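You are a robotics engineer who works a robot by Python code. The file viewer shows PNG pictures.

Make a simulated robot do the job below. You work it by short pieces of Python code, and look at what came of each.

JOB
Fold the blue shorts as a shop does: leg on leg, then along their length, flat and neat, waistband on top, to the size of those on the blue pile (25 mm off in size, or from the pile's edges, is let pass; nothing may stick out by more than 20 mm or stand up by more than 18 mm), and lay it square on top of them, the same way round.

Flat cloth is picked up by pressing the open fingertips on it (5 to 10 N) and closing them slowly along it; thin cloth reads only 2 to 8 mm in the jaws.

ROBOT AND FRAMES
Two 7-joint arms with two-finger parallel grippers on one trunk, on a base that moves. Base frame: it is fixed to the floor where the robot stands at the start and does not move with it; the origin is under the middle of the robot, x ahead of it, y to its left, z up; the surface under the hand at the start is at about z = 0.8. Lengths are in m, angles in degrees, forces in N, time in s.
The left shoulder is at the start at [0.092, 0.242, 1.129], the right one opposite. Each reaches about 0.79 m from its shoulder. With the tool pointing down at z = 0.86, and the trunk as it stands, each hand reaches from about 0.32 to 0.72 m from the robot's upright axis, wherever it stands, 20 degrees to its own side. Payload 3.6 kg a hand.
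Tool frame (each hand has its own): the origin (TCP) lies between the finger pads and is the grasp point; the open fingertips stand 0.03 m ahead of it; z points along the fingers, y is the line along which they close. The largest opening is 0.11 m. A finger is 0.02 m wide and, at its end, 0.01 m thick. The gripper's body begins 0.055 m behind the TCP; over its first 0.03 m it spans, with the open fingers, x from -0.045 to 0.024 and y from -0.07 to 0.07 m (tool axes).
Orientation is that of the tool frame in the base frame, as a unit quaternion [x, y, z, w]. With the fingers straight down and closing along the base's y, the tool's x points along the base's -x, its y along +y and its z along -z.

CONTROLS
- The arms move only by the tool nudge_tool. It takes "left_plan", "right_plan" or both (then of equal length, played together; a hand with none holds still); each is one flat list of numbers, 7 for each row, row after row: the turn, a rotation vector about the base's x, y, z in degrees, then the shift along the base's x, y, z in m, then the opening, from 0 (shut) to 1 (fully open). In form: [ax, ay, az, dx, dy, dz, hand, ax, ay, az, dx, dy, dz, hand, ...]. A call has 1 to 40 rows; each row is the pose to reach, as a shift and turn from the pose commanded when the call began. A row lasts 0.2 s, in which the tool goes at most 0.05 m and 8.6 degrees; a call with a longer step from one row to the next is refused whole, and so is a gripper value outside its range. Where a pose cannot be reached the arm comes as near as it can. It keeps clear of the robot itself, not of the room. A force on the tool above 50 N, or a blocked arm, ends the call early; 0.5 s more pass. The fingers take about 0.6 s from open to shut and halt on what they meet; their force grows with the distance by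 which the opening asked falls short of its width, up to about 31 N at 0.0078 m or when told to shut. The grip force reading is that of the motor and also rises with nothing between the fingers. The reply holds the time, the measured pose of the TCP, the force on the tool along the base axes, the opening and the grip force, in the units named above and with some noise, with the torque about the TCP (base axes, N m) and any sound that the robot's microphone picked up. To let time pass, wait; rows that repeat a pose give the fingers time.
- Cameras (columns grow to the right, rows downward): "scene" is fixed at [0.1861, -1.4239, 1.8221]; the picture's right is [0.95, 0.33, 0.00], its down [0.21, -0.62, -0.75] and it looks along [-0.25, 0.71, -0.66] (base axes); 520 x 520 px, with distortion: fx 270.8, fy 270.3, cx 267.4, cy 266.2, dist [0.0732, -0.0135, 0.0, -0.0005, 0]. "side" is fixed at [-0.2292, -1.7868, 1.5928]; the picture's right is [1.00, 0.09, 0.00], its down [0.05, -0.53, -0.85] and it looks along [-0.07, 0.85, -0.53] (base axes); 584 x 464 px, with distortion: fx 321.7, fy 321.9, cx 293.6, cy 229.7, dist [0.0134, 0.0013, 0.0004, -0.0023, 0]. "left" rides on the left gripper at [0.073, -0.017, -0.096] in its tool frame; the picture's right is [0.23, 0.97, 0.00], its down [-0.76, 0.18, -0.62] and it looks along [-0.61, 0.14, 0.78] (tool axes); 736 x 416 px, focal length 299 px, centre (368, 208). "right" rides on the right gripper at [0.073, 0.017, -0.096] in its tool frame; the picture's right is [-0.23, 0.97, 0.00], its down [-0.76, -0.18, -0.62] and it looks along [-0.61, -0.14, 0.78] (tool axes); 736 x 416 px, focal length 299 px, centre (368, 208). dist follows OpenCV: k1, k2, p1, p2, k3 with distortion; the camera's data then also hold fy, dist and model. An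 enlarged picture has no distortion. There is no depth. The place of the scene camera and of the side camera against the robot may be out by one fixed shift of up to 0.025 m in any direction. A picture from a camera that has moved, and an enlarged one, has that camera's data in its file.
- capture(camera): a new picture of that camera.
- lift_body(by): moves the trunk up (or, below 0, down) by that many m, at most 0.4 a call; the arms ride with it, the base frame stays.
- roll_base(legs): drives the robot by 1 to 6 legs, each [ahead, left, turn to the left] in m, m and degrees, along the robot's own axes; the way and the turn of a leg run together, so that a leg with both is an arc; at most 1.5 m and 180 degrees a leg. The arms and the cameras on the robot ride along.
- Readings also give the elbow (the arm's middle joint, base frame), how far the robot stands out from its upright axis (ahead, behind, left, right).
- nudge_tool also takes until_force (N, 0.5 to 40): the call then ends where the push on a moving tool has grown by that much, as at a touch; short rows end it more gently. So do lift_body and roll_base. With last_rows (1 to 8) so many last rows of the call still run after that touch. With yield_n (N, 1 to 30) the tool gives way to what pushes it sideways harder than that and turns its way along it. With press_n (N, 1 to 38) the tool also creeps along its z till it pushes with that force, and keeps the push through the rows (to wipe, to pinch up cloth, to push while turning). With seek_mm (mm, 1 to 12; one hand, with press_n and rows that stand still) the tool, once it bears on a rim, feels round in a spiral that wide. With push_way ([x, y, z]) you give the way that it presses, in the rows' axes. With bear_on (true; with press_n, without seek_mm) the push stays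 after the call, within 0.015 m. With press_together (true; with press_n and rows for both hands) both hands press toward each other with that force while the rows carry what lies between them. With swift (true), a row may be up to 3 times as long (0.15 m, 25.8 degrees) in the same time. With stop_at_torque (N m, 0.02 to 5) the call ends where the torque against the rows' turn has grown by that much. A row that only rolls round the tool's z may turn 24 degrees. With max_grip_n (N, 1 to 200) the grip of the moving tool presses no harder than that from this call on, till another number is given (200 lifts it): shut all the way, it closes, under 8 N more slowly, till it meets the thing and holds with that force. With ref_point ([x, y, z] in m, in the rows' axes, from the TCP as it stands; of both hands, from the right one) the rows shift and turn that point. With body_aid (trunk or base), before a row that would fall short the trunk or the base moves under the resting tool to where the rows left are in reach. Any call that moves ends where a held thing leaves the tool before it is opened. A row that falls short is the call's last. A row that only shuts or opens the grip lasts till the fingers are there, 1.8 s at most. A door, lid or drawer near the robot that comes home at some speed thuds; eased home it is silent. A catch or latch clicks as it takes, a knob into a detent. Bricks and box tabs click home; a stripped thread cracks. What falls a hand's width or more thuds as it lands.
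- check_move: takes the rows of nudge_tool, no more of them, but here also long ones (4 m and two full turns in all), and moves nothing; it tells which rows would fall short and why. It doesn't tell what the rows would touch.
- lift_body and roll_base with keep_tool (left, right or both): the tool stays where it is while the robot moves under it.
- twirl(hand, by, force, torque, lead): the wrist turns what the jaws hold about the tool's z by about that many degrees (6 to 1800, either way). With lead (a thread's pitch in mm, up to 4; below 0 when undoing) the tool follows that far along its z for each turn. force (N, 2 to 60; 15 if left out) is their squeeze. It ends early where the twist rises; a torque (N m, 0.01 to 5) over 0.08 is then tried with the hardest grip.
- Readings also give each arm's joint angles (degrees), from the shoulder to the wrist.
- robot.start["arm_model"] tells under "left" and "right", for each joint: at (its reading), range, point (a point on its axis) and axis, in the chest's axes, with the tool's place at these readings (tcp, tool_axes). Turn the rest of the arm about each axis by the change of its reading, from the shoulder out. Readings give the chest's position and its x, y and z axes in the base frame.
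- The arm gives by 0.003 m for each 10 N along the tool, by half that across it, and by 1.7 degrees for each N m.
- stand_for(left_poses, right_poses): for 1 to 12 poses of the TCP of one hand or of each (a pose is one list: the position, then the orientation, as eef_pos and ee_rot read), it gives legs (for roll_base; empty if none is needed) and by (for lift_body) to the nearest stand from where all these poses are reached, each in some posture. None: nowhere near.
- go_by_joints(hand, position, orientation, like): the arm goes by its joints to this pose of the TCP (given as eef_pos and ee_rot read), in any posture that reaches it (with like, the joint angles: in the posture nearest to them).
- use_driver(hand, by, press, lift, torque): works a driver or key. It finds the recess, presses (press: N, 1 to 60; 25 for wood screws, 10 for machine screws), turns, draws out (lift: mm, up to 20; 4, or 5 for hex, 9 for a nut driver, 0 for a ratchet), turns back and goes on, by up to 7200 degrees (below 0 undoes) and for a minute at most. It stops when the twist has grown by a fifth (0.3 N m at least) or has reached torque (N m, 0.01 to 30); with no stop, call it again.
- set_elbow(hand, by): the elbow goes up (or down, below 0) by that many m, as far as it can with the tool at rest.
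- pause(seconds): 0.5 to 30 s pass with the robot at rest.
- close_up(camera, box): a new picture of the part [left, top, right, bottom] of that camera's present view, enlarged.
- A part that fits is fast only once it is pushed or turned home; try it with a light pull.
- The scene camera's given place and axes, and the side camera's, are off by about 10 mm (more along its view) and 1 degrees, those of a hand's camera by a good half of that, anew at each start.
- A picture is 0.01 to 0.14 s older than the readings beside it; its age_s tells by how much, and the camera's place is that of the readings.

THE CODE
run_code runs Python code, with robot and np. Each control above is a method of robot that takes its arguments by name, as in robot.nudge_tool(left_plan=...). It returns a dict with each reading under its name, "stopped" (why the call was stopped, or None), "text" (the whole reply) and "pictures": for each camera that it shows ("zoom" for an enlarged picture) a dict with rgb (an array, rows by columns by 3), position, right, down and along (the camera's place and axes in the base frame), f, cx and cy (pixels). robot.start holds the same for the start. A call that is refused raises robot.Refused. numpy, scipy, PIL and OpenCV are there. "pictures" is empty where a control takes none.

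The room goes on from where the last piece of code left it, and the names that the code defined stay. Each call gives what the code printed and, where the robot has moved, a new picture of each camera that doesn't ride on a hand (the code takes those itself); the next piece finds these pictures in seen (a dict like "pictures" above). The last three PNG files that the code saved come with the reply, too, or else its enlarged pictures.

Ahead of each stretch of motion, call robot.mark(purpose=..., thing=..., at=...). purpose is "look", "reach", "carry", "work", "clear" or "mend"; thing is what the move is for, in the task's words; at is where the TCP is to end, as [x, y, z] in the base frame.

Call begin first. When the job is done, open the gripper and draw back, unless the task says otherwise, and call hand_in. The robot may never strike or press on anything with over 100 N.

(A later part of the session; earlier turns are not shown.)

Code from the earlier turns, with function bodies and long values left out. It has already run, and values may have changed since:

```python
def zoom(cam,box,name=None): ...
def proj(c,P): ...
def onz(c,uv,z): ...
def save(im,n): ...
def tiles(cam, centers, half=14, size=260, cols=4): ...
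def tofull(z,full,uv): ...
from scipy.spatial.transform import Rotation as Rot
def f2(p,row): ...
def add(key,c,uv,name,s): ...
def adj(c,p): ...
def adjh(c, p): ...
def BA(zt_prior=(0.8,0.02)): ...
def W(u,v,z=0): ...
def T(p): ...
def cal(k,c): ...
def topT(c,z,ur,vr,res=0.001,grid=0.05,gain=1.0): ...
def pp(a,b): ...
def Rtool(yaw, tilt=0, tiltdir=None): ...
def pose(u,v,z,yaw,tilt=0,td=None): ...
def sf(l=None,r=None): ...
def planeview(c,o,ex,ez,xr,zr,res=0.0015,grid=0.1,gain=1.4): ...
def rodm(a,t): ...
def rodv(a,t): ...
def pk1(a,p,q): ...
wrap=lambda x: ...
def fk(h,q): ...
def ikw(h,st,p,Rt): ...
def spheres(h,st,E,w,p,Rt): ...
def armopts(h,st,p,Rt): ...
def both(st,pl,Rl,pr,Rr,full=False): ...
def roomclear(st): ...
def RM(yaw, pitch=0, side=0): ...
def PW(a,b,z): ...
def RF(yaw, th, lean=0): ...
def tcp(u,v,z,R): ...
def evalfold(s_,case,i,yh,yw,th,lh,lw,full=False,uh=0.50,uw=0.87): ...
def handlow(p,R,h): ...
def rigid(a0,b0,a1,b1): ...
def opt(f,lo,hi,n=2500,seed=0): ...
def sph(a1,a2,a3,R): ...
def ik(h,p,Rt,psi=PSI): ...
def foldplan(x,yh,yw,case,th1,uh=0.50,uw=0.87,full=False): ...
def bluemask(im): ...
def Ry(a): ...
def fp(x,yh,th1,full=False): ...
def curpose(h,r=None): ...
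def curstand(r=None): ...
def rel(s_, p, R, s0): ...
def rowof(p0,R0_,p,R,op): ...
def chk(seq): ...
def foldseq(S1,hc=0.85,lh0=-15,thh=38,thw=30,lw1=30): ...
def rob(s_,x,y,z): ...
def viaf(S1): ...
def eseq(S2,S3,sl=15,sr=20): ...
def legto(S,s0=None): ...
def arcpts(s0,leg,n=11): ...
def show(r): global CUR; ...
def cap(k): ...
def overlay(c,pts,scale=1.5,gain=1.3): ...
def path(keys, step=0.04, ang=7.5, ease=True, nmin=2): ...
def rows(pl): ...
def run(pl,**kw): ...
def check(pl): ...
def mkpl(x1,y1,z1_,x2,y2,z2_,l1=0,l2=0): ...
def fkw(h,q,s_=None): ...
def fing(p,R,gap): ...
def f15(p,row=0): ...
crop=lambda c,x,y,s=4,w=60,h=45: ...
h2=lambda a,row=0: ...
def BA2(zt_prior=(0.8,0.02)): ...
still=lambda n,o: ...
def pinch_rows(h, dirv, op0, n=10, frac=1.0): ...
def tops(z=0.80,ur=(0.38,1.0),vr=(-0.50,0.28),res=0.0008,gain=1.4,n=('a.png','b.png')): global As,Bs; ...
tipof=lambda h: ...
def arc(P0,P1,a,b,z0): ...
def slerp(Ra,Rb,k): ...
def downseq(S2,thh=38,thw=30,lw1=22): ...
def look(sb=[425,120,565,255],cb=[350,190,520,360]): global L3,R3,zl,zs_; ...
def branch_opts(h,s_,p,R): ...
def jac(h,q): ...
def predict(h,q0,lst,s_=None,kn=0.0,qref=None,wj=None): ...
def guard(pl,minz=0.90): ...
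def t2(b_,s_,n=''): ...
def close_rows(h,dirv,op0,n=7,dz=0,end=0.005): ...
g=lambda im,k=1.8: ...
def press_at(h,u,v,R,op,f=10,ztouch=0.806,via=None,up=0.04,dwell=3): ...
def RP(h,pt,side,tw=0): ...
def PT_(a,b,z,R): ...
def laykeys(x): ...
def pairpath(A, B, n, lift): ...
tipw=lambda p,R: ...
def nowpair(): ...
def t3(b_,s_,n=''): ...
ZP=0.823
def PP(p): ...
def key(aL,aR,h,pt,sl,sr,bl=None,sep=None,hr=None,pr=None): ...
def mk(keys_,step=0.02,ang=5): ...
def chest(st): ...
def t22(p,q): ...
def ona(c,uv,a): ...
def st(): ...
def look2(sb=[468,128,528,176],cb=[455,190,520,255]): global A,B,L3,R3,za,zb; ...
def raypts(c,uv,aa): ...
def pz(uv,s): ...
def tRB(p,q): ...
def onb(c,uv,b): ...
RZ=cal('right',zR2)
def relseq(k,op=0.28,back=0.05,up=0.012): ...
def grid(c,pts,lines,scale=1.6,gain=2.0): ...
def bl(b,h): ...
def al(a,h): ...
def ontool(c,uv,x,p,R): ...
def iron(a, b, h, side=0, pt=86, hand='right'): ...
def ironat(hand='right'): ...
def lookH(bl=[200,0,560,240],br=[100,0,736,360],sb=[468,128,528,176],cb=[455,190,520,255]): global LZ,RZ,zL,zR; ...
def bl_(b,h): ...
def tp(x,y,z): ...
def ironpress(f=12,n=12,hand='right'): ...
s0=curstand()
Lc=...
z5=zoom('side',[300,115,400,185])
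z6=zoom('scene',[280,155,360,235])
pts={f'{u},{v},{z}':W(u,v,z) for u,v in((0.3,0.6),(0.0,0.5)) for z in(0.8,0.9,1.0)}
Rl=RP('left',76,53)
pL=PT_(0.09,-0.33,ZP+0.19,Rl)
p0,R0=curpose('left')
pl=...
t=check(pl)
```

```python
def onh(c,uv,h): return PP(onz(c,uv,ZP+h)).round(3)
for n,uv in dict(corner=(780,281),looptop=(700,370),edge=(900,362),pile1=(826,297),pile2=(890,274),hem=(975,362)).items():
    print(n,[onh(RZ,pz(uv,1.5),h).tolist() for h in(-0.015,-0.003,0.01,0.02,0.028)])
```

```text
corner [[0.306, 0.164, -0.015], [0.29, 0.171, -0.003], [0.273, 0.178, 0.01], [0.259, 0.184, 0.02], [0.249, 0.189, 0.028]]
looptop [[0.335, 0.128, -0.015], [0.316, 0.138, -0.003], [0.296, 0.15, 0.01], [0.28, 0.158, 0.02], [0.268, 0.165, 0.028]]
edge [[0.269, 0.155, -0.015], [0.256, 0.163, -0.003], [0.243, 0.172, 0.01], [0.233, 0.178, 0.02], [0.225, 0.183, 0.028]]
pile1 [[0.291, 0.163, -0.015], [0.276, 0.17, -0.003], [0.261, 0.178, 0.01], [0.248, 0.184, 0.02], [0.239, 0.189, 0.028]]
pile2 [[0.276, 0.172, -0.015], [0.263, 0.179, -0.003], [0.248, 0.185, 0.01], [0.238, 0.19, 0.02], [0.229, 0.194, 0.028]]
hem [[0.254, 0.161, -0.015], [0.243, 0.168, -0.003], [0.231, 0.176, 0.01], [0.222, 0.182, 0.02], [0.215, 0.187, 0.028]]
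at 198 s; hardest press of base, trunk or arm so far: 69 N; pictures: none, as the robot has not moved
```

```python
pl=path({'right':[(*iron(0.232,0.165,0.033,8,84.5),1.0)]},step=0.012)
t=check(path({'right':[(*iron(0.232,0.165,0.033,8,84.5),1.0),(*iron(0.232,0.165,-0.005,8,84.5),1.0)]},step=0.012))
if 'every' in t:
    robot.mark(purpose='work',thing='blue shorts: press the waistband corner flat',at=iron(0.232,0.165,0.003,8,84.5)[0].tolist())
    r=run(pl);r=ironpress(12,16);lookH(bl=[130,0,400,230],br=[250,0,736,275])
ks=[(*iron(0.232,0.165,0.05,8,84.5),1.0),(*iron(0.14,0.14,0.085,45,85),1.0),(*iron(0.04,0.09,0.075,82,86),1.0),(*iron(0.014,0.08,0.052,88,86),1.0)]
pl=path({'right':ks},step=0.03,ang=7);check(pl);guard(pl)
pl_=path({'right':ks+[(*iron(0.014,0.08,0.0,88,86),1.0),(*iron(0.014,0.16,0.05,88,86),1.0),(*iron(0.014,0.235,0.0,88,86),1.0)]},step=0.04,ang=7.5);check(pl_);guard(pl_)
```

```text
6 rows: every row is in reach
t 199.4 stopped None stand [ 0.254  0.116 80.9    0.066]
  left tcp [0.3017 0.6278 1.0169] tip [0.327  0.6432 1.0126] z [ 0.85  0.51 -0.14] y [0.02 0.24 0.97] F [0.8, -0.8, -1.1] gap 0.0413 grip 0.1 q [ 77  46 -95 118 -18 -29  26]
  right tcp [0.8341 0.7634 0.9235] tip [0.8409 0.7925 0.9206] z [ 0.23  0.97 -0.1 ] y [-0.01 -0.1  -1.  ] F [0.2, -1.1, -1.6] gap 0.1095 grip 0.0 q [ 49  31 -21  44 -27   7 -30]
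t 202.7 stopped None stand [ 0.254  0.116 80.9    0.066]
  left tcp [0.3005 0.6269 1.0172] tip [0.3259 0.6424 1.0129] z [ 0.85  0.51 -0.14] y [0.02 0.24 0.97] F [0.8, -0.7, -1.1] gap 0.0413 grip 0.0 q [ 77  46 -95 118 -18 -29  26]
  right tcp [0.8343 0.7646 0.8955] tip [0.8411 0.7936 0.8924] z [ 0.23  0.97 -0.1 ] y [-0.01 -0.1  -0.99] F [-0.5, -1.4, 11.1] gap 0.1078 grip 0.0 q [ 52  25 -13  31 -31  16 -42]
iron [0.2319 0.1652 0.0042]
16 rows: every row is in reach
   right elbow lowest [0.504 0.266 0.906] end [0.504 0.266 0.906] q [  25.   -3.    1.   87.  -61. -100.   13.] margin 20.0 j 2 hand low 0.85 err 0.0
22 rows: every row is in reach
   right elbow lowest [0.514 0.262 0.904] end [0.598 0.27  0.923] q [ 29.  13.   8.  67. -56. -85.  21.] margin 19.0 j 2 hand low 0.82 err 0.0
at 203 s; hardest press of base, trunk or arm so far: 69 N; pictures: scene, side, b.png, c.png, a.png
```

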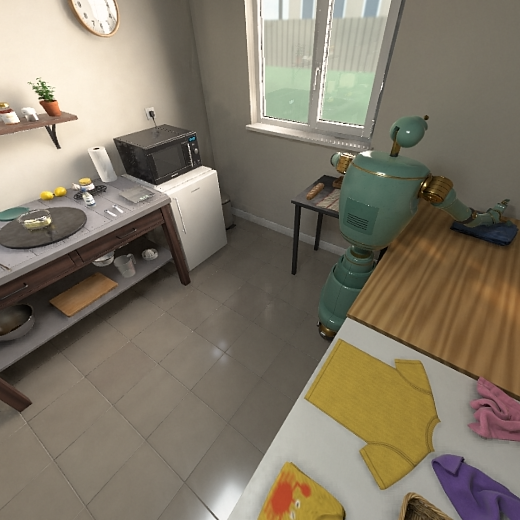

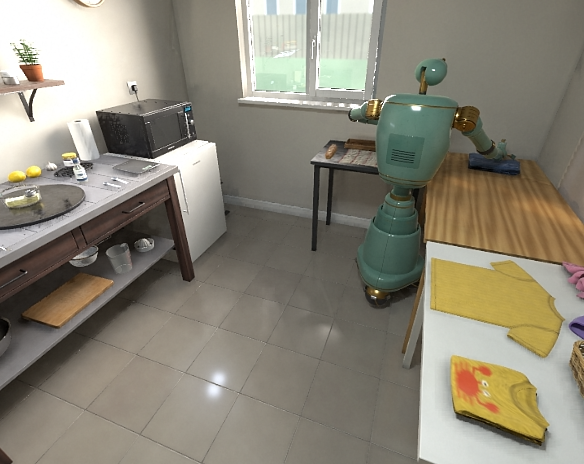

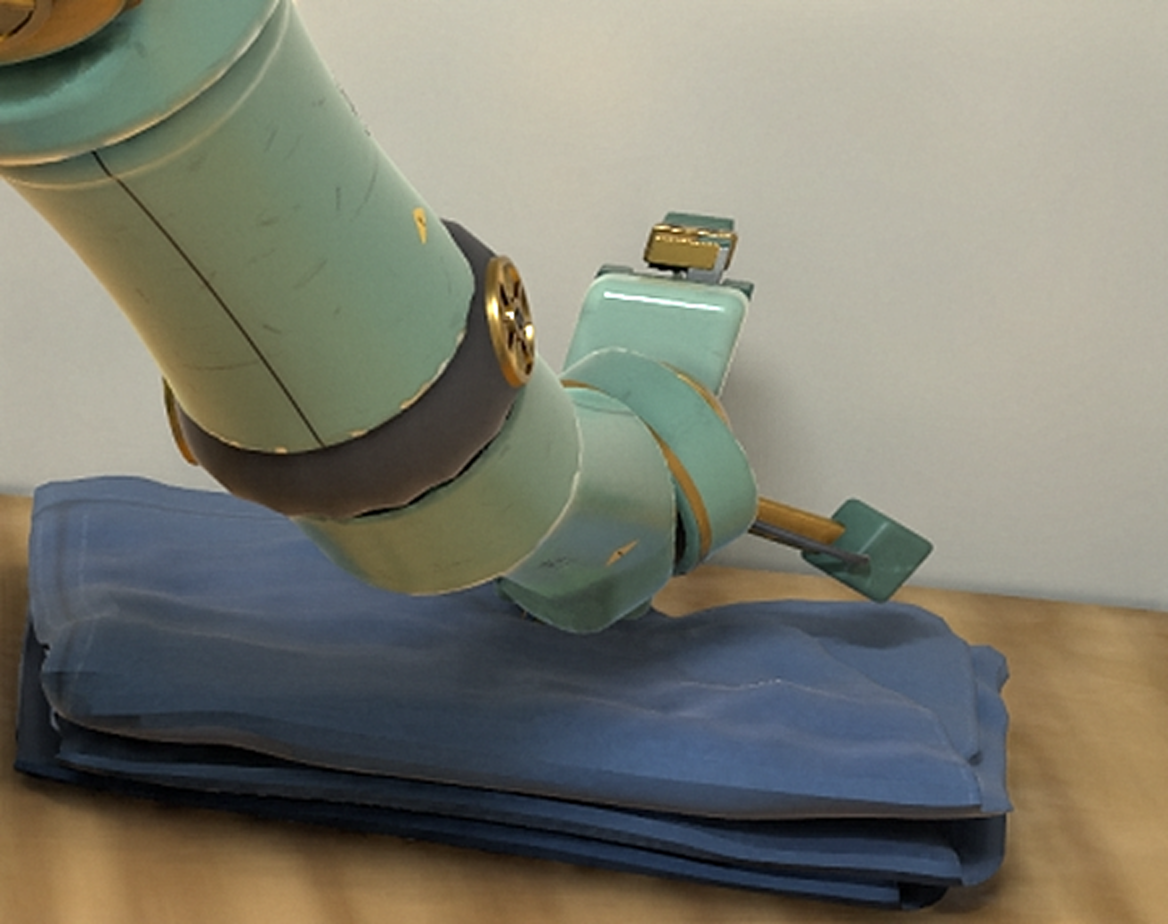

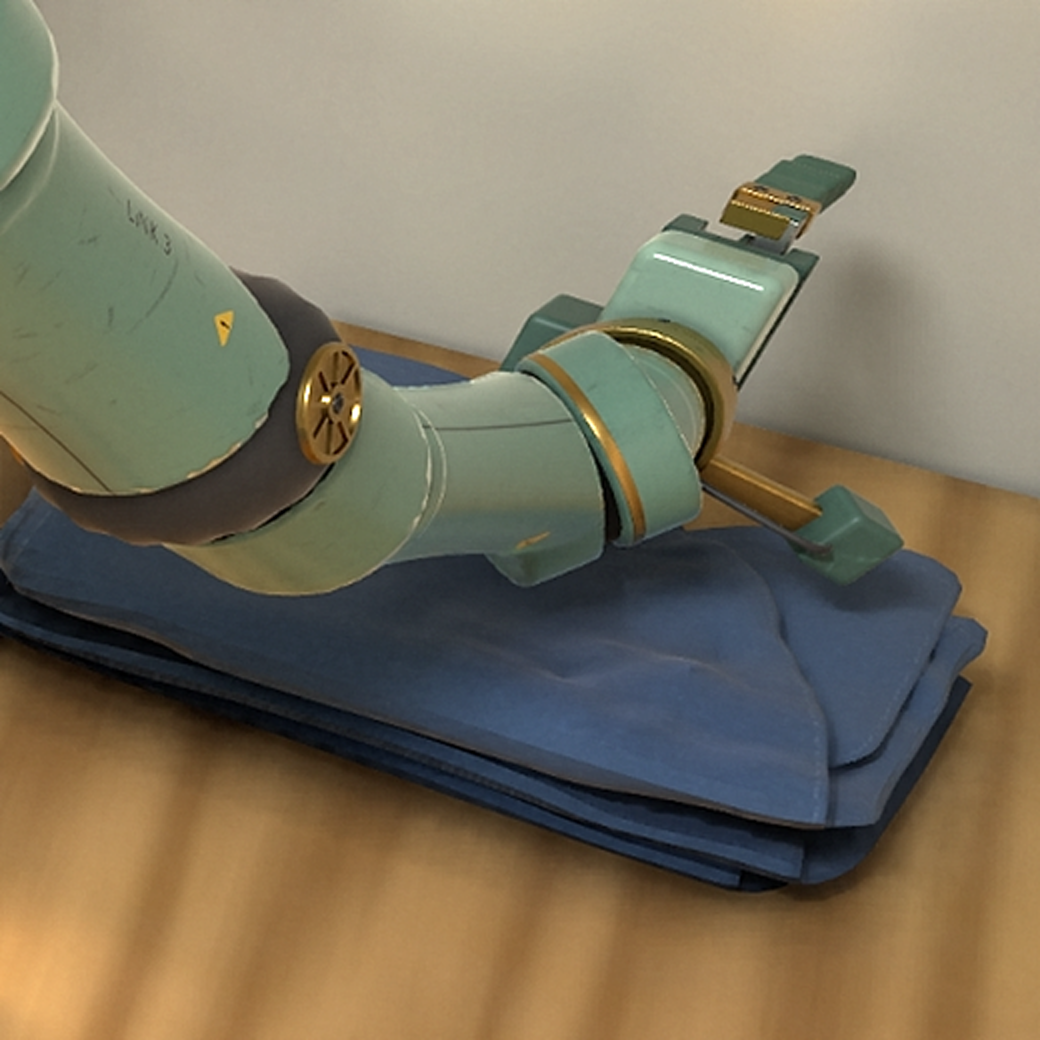

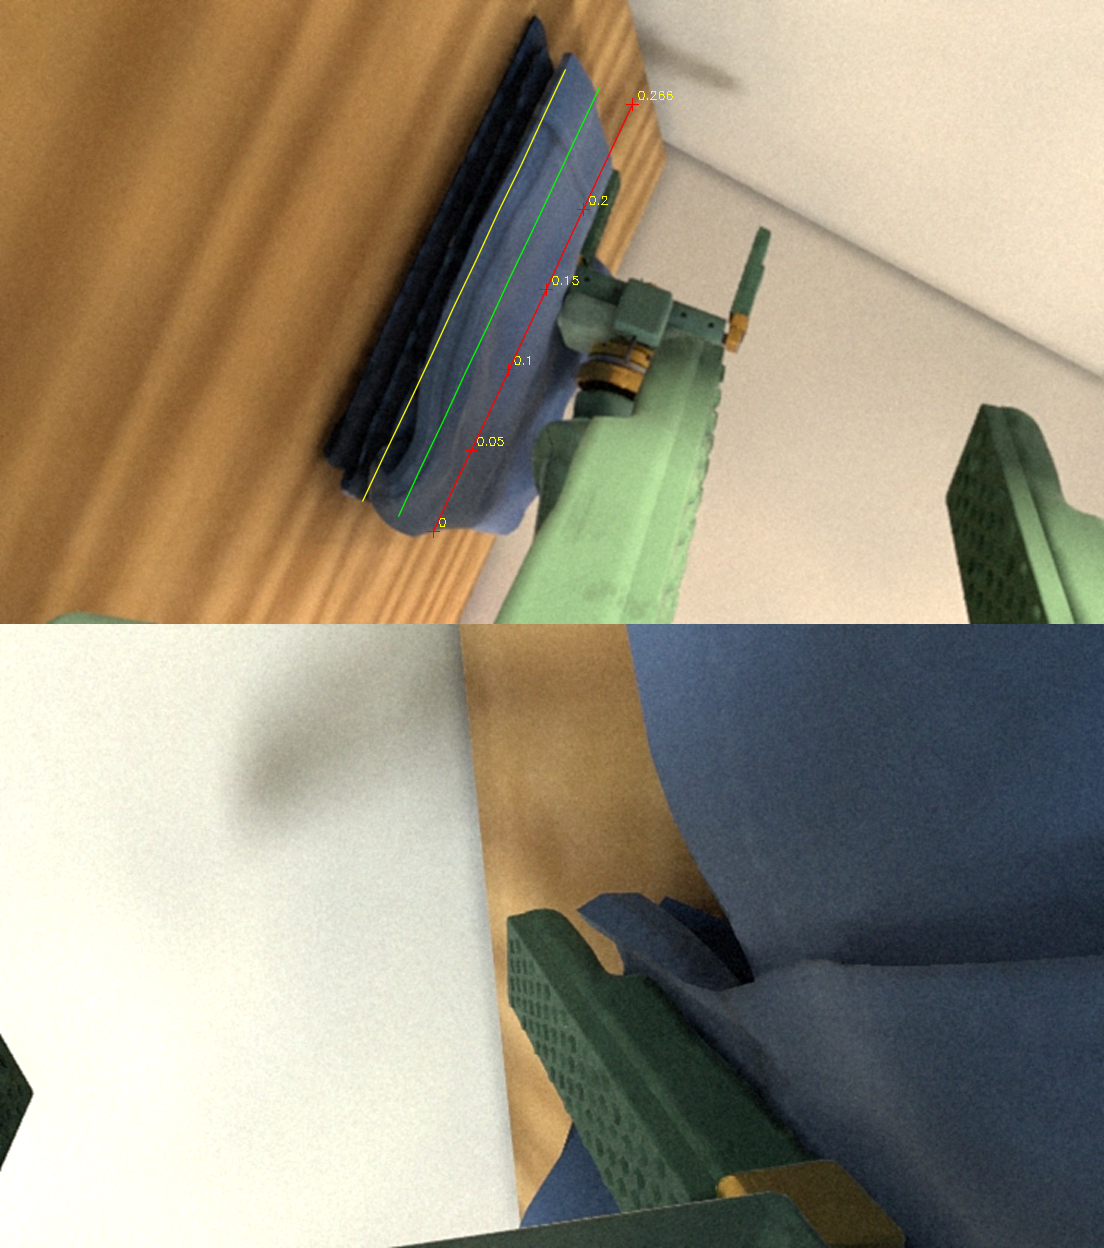

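```python
ks=[(*iron(0.232,0.165,0.052,8,84.5),1.0),(*iron(0.14,0.14,0.085,45,85),1.0),(*iron(0.045,0.09,0.078,82,86),1.0),(*iron(0.016,0.075,0.06,88,86),1.0)]
pl=path({'right':ks},step=0.03,ang=7)
if 'every' in check(pl):
    robot.mark(purpose='reach',thing='blue shorts: cross fold, to press it flat',at=pl['right'][-1][0].tolist())
    r=run(pl);st();print(ironat());lookH(bl=[130,0,400,230],br=[150,0,736,330])
```

```text
16 rows: every row is in reach
t 206.3 stopped None stand [ 0.254  0.116 80.9    0.066]
  left tcp [0.3013 0.6278 1.0167] tip [0.3267 0.6432 1.0124] z [ 0.85  0.51 -0.14] y [0.02 0.24 0.97] F [1.0, -0.6, -0.8] gap 0.0413 grip 0.0 q [ 77  46 -95 118 -18 -29  26]
  right tcp [0.737  0.5396 0.9475] tip [0.767  0.5381 0.9477] z [ 1.   -0.05  0.01] y [ 0.   -0.07 -1.  ] F [-1.6, -2.5, -1.2] gap 0.1095 grip 0.0 q [ 25  -7   3  86 -66 -97  12]
left [ 0.0906 -0.3294  0.1894] [0.0, 0.493, 1.1081]
right [0.0204 0.1178 0.1247] [0.546, 0.1209, 0.908]
[0.0141 0.0758 0.0546]
at 206 s; hardest press of base, trunk or arm so far: 69 N; pictures: scene, side, b.png, c.png, a.png
```

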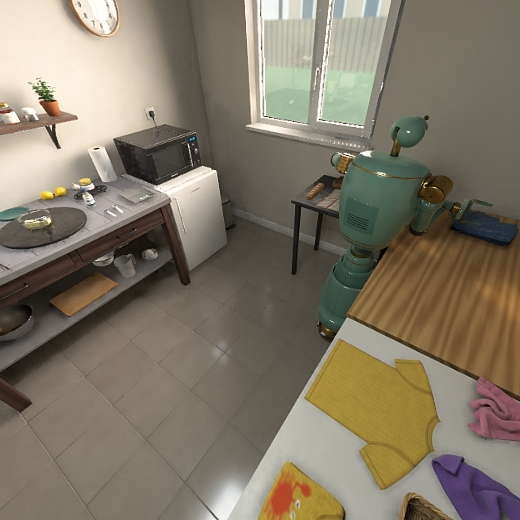

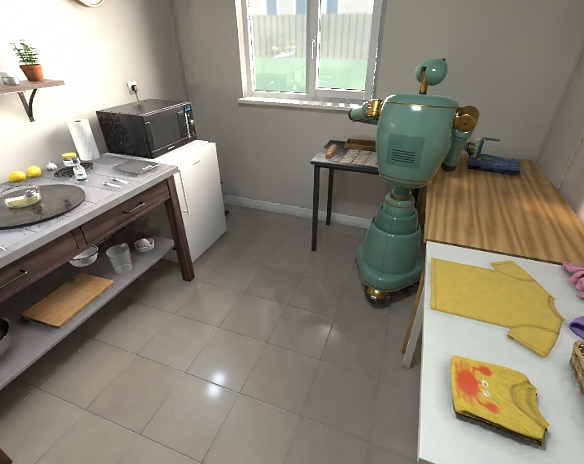

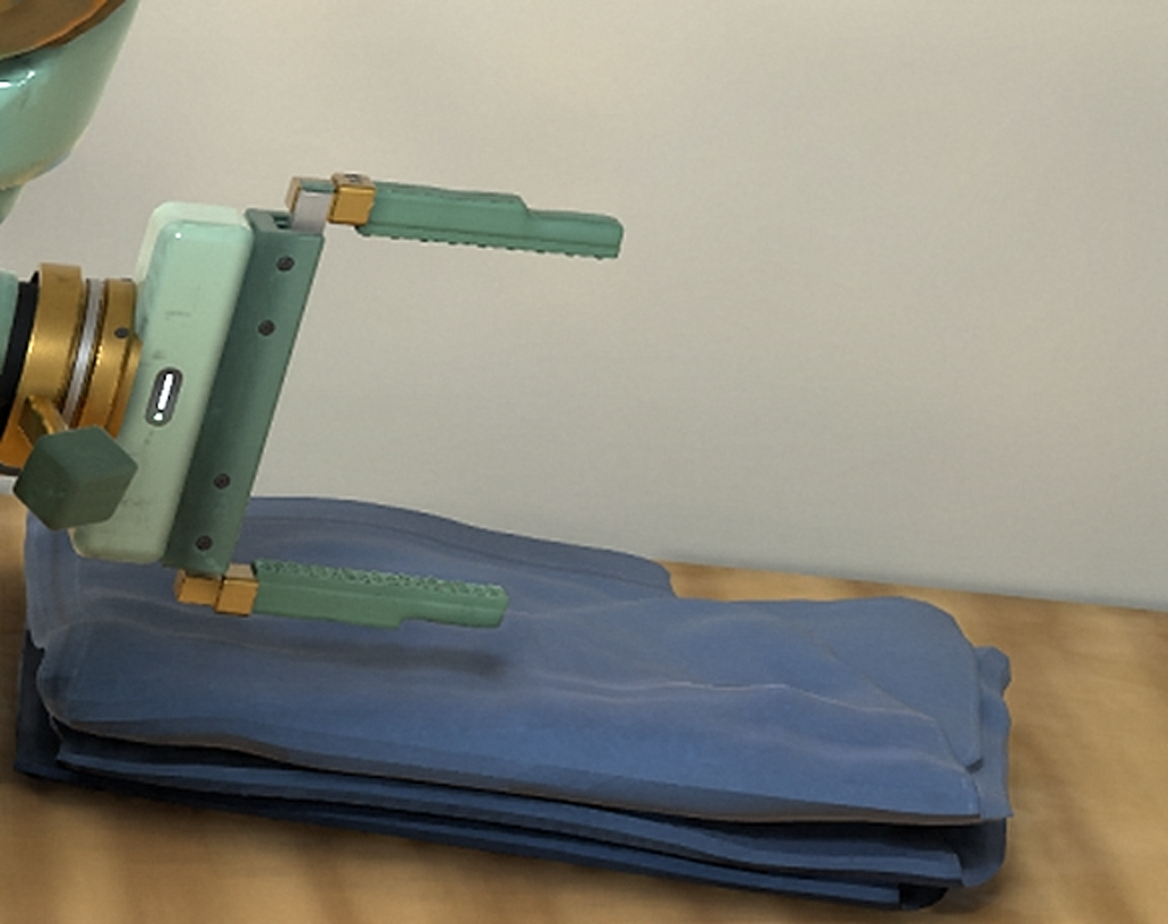

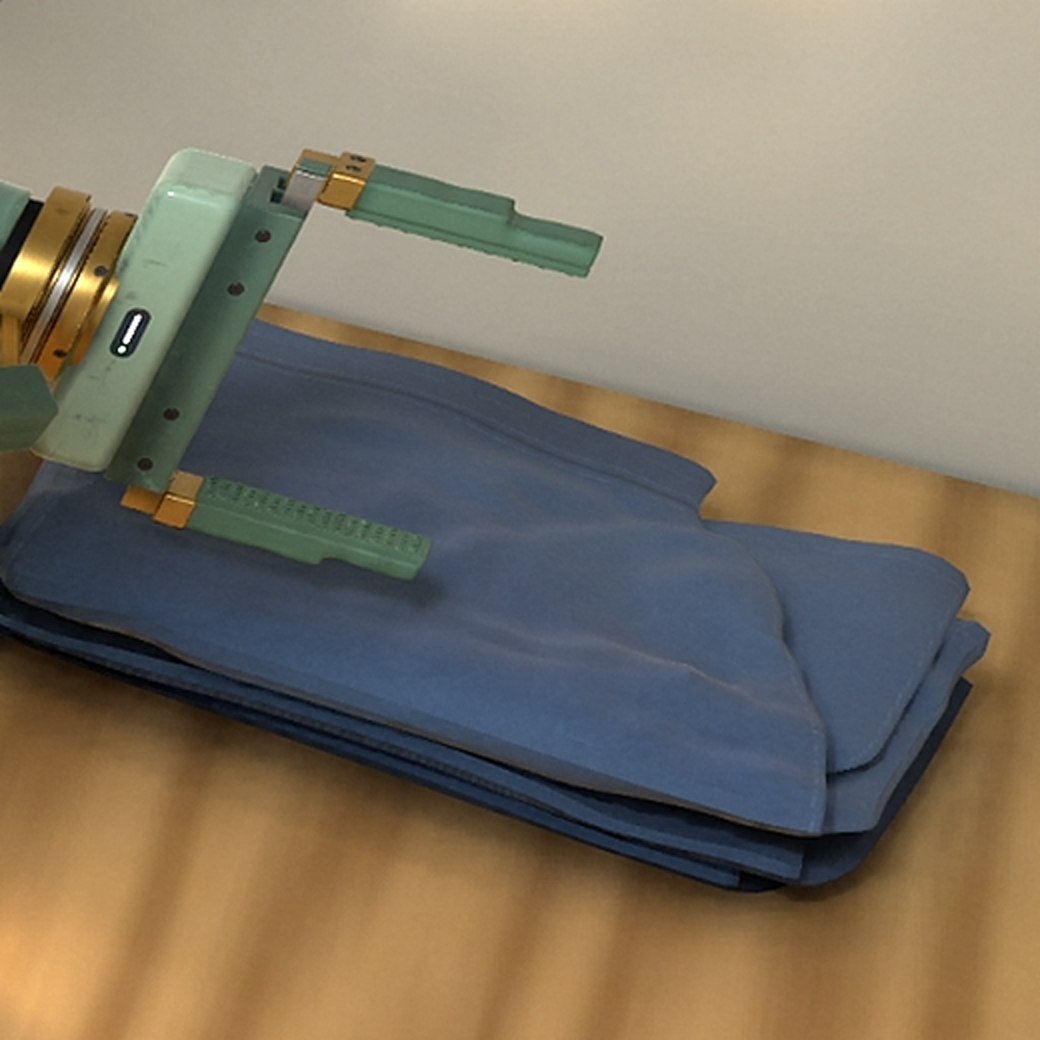

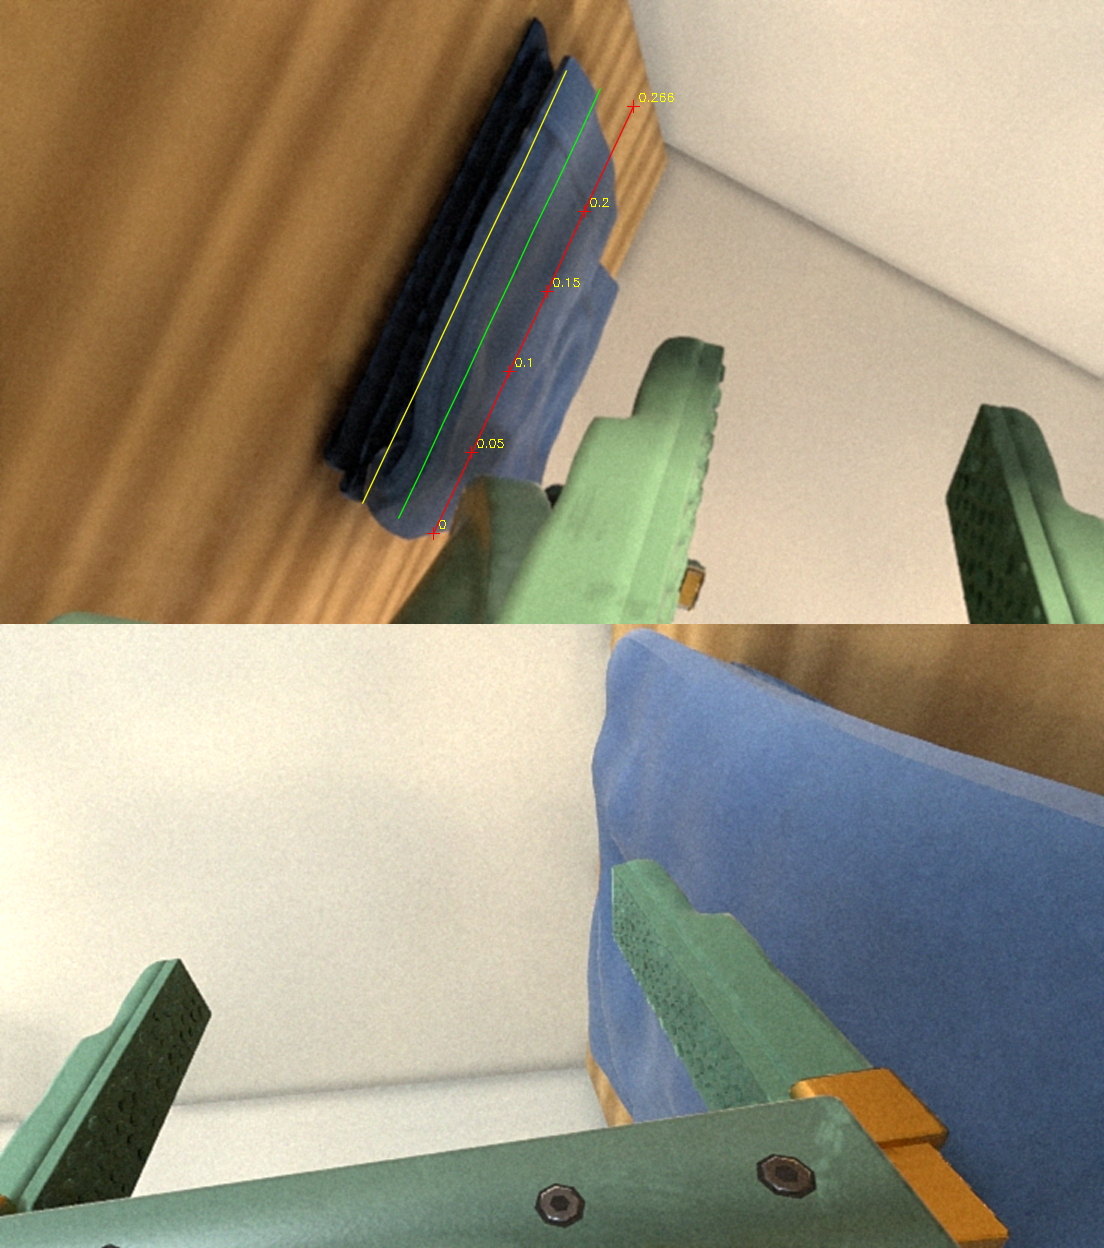

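```python
print('tip',t22((501,628),(414,580)),'carriage rear',t22((176,600),(122,507)))
p,R=curpose('right');sg=np.sign(R[2,1]);print('told',PP(tp(0.01,-0.065,0.03)).round(3),PP(tp(0.011,-0.072,-0.072)).round(3))
for uv in((650,6),(740,45),(850,90),(980,135),(1100,172)):
    print(uv,[onh(RZ,pz(uv,1.5),h).tolist() for h in(0.01,0.018,0.025)])
print('wrinkle',t22((780,685),(692,668)),'foldc',t22((978,816),(820,834)),'edge',t22((935,720),(824,730)))
```

```text
tip (array([0.013, 0.121, 0.055]), array([0.0004, 0.0004])) carriage rear (array([0.007, 0.025, 0.051]), array([0.0006, 0.0006]))
told [0.006 0.119 0.061] [0.001 0.017 0.053]
(650, 6) [[-0.009, 0.297, 0.01], [-0.013, 0.273, 0.018], [-0.016, 0.252, 0.025]]
(740, 45) [[-0.008, 0.207, 0.01], [-0.012, 0.191, 0.018], [-0.015, 0.176, 0.025]]
(850, 90) [[-0.008, 0.148, 0.01], [-0.012, 0.135, 0.018], [-0.015, 0.125, 0.025]]
(980, 135) [[-0.009, 0.107, 0.01], [-0.013, 0.098, 0.018], [-0.016, 0.091, 0.025]]
(1100, 172) [[-0.01, 0.084, 0.01], [-0.014, 0.077, 0.018], [-0.017, 0.071, 0.025]]
wrinkle (array([0.049, 0.212, 0.036]), array([0.0006, 0.0006])) foldc (array([-0.009,  0.268,  0.019]), array([0.0001, 0.0001])) edge (array([0.035, 0.255, 0.035]), array([0.0003, 0.0003]))
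at 206 s; hardest press of base, trunk or arm so far: 69 N; pictures: none, as the robot has not moved
```

```python
def iron2(a,b,h,az=90,d=3.5):
    hz=(PW(np.cos(np.radians(az)),np.sin(np.radians(az)),0)-PW(0,0,0));hz/=np.linalg.norm(hz);up=np.array([0,0,1.])
    z=hz*np.cos(np.radians(d))-up*np.sin(np.radians(d));yu=up*np.cos(np.radians(d))+hz*np.sin(np.radians(d));y=-yu;R=np.c_[np.cross(y,z),y,z]
    return PW(a,b,ZP+h)+0.07*yu+0.0125*z,R
print(Rot.from_matrix(iron2(0,0,0)[1]@curpose('right')[1].T).magnitude()*57.3)
pl=path({'right':[(*iron2(0.005,0.078,0.03),1.0)]},step=0.012)
t=check(path({'right':[(*iron2(0.005,0.078,0.03),1.0),(*iron2(0.005,0.078,-0.003),1.0)]},step=0.012))
if 'every' in t:
    robot.mark(purpose='work',thing='blue shorts: press the cross fold flat',at=iron2(0.005,0.078,0.005)[0].tolist())
    r=run(pl);r=ironpress(12,16)
    pl=path({'right':[(*iron2(0.005,0.079,0.04),1.0),(*iron2(0.005,0.12,0.057),1.0),(*iron2(0.005,0.162,0.05),1.0)]},step=0.02)
    lookH(bl=[130,0,400,230],br=[150,0,736,330]);check(pl)
```

```text
5.92797467674981
7 rows: every row is in reach
t 207.4 stopped None stand [ 0.254  0.116 80.9    0.066]
  left tcp [0.3014 0.6277 1.0168] tip [0.3267 0.6431 1.0125] z [ 0.85  0.51 -0.14] y [0.02 0.24 0.97] F [0.9, -0.8, -1.0] gap 0.0413 grip 0.0 q [ 77  46 -95 118 -18 -29  26]
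  right tcp [0.743  0.5257 0.9219] tip [0.7728 0.5233 0.92  ] z [ 1.   -0.08 -0.06] y [-0.06  0.01 -1.  ] F [-1.8, -2.2, -0.9] gap 0.1095 grip 0.1 q [ 24  -8   6  86 -65 -96  17]
t 210.9 stopped None stand [ 0.254  0.116 80.9    0.066]
  left tcp [0.3007 0.627  1.0169] tip [0.3261 0.6424 1.0126] z [ 0.85  0.51 -0.14] y [0.02 0.24 0.97] F [1.1, -0.7, -1.0] gap 0.0413 grip 0.1 q [ 77  46 -95 118 -18 -29  26]
  right tcp [0.7426 0.525  0.8977] tip [0.7724 0.5227 0.8958] z [ 1.   -0.08 -0.06] y [-0.06  0.01 -1.  ] F [-1.3, -3.4, 10.8] gap 0.1078 grip 0.1 q [ 23  -8   7  82 -66 -96  22]
iron [0.0058 0.0776 0.0056]
8 rows: every row is in reach
at 211 s; hardest press of base, trunk or arm so far: 69 N; pictures: scene, side, b.png, c.png, a.png
```

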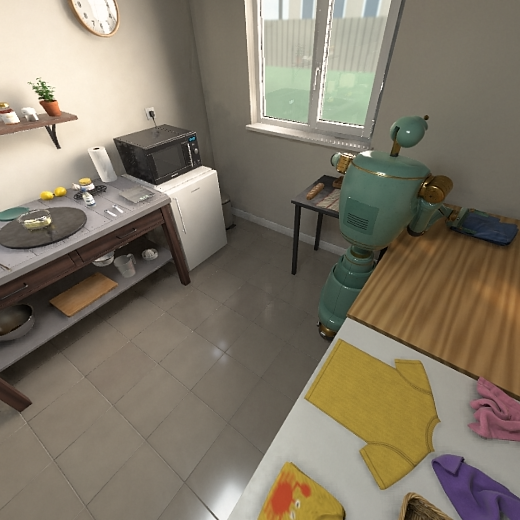

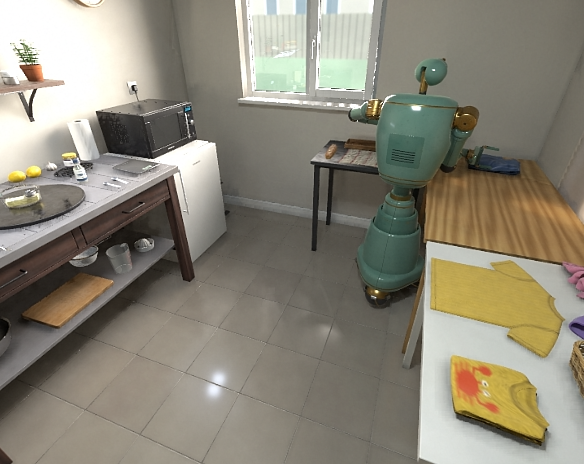

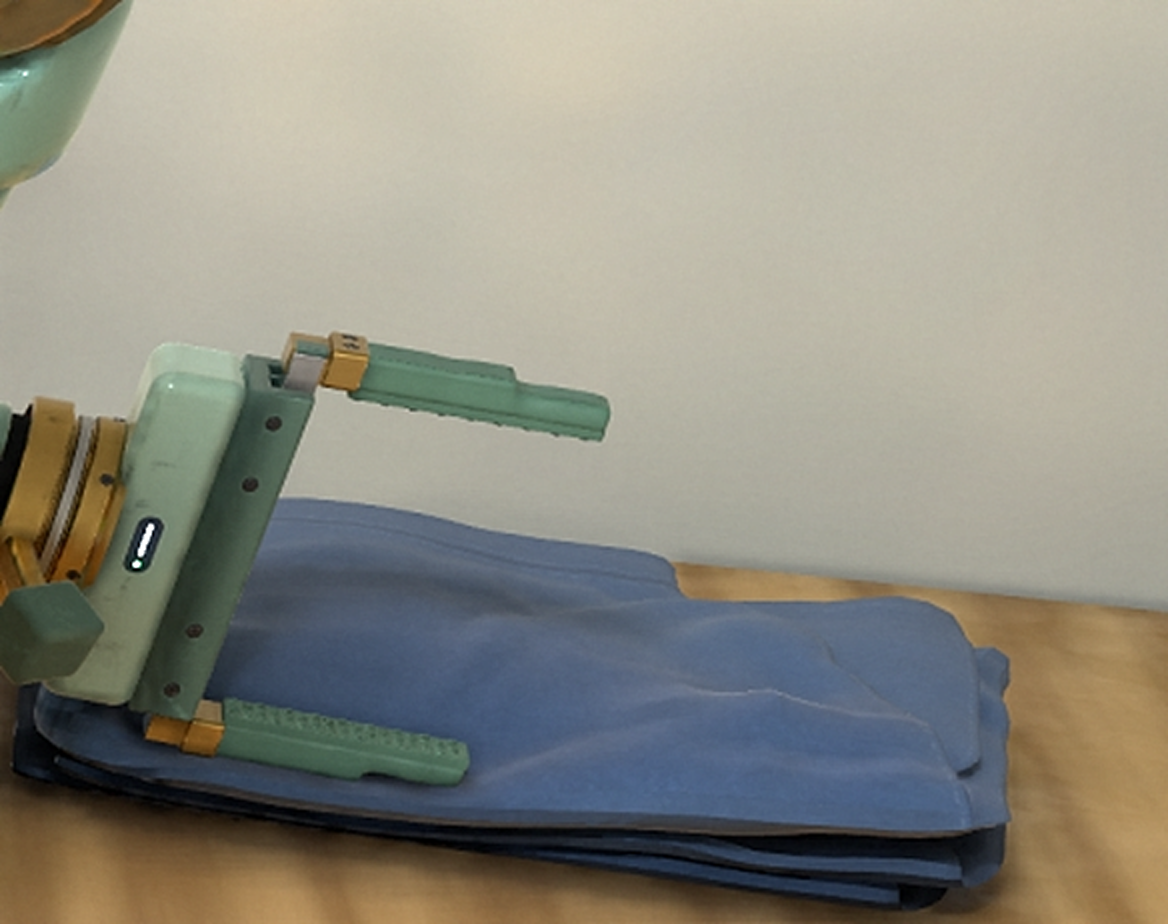

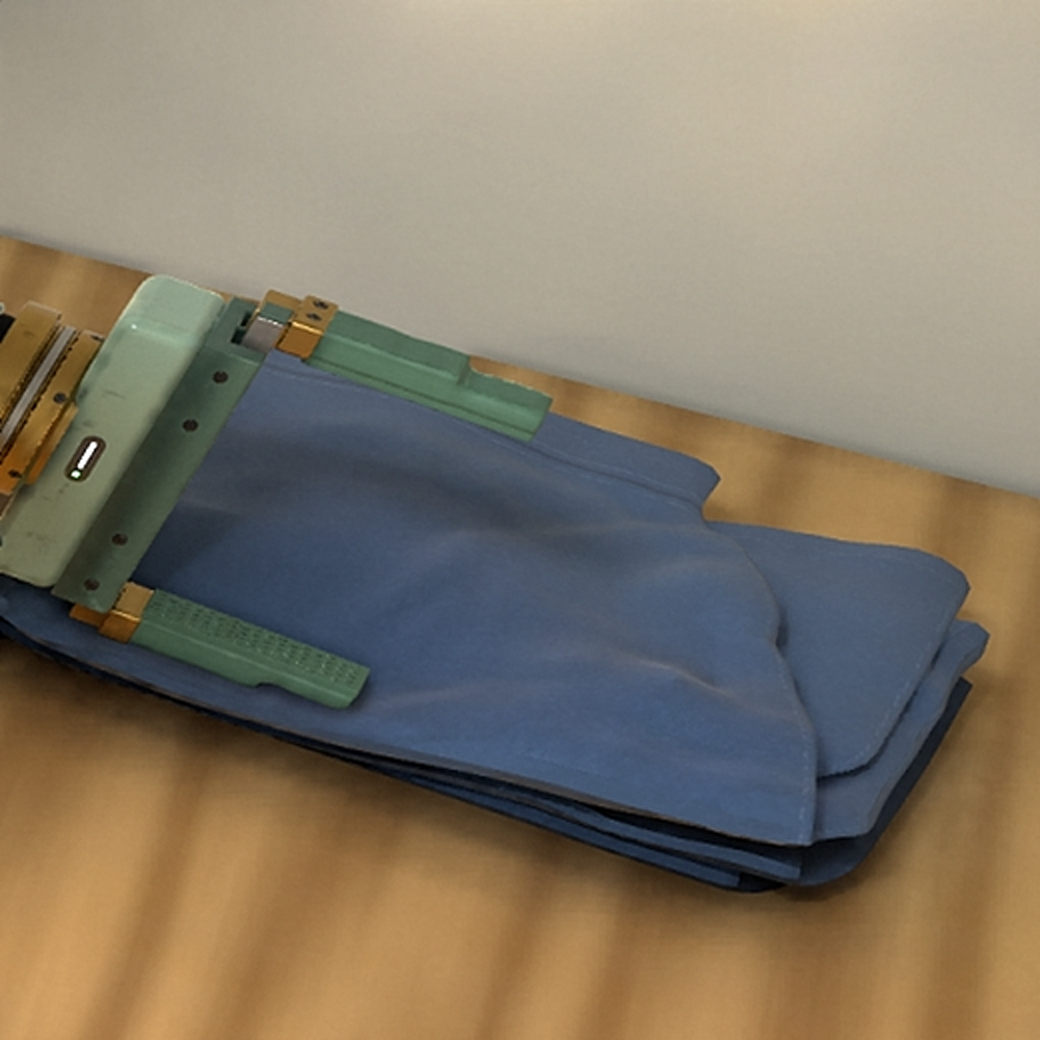

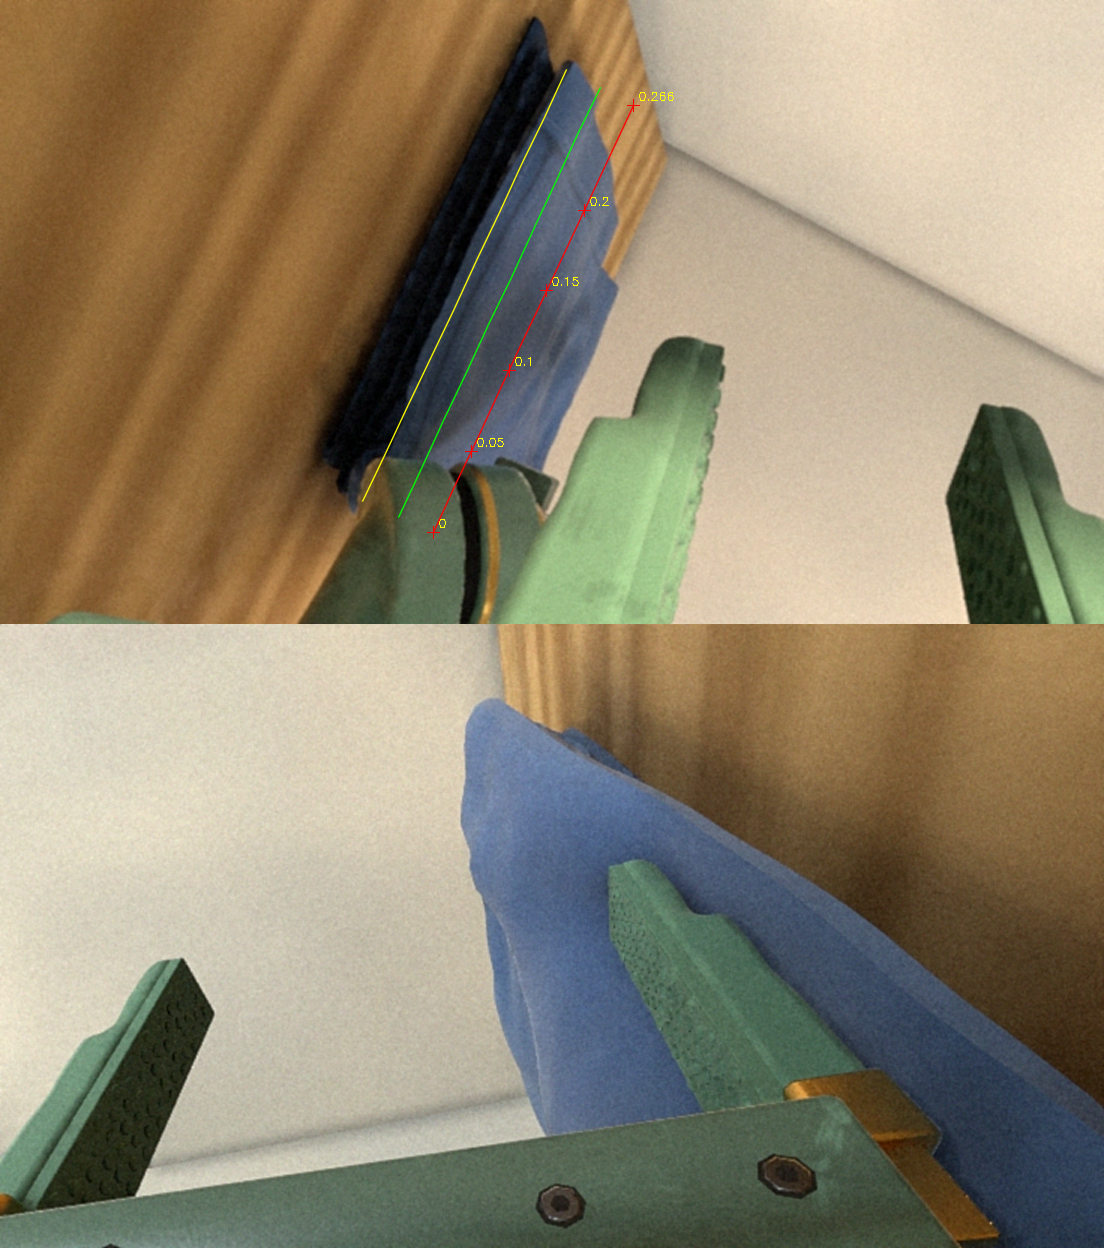

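```python
robot.mark(purpose='work',thing='blue shorts: press the cross fold flat',at=pl['right'][-1][0].tolist())
pl=path({'right':[(*iron2(0.006,0.079,0.042),1.0),(*iron2(0.008,0.12,0.06),1.0),(*iron2(0.008,0.165,0.055),1.0)]},step=0.02)
r=run(pl);print(ironat());lookH(bl=[130,0,400,230],br=[150,0,736,330])
```

```text
t 212.9 stopped None stand [ 0.254  0.116 80.9    0.066]
  left tcp [0.3014 0.6279 1.0169] tip [0.3268 0.6433 1.0126] z [ 0.85  0.51 -0.14] y [0.02 0.24 0.97] F [0.9, -0.5, -1.0] gap 0.0413 grip 0.0 q [ 77  46 -95 118 -18 -29  26]
  right tcp [0.8301 0.521  0.9431] tip [0.8599 0.5186 0.9413] z [ 1.   -0.08 -0.06] y [-0.06  0.01 -1.  ] F [-2.1, -2.1, -1.1] gap 0.1095 grip 0.0 q [ 27   1  12  86 -59 -89  10]
[0.0083 0.1653 0.051 ]
at 213 s; hardest press of base, trunk or arm so far: 69 N; pictures: scene, side, b.png, c.png, a.png
```

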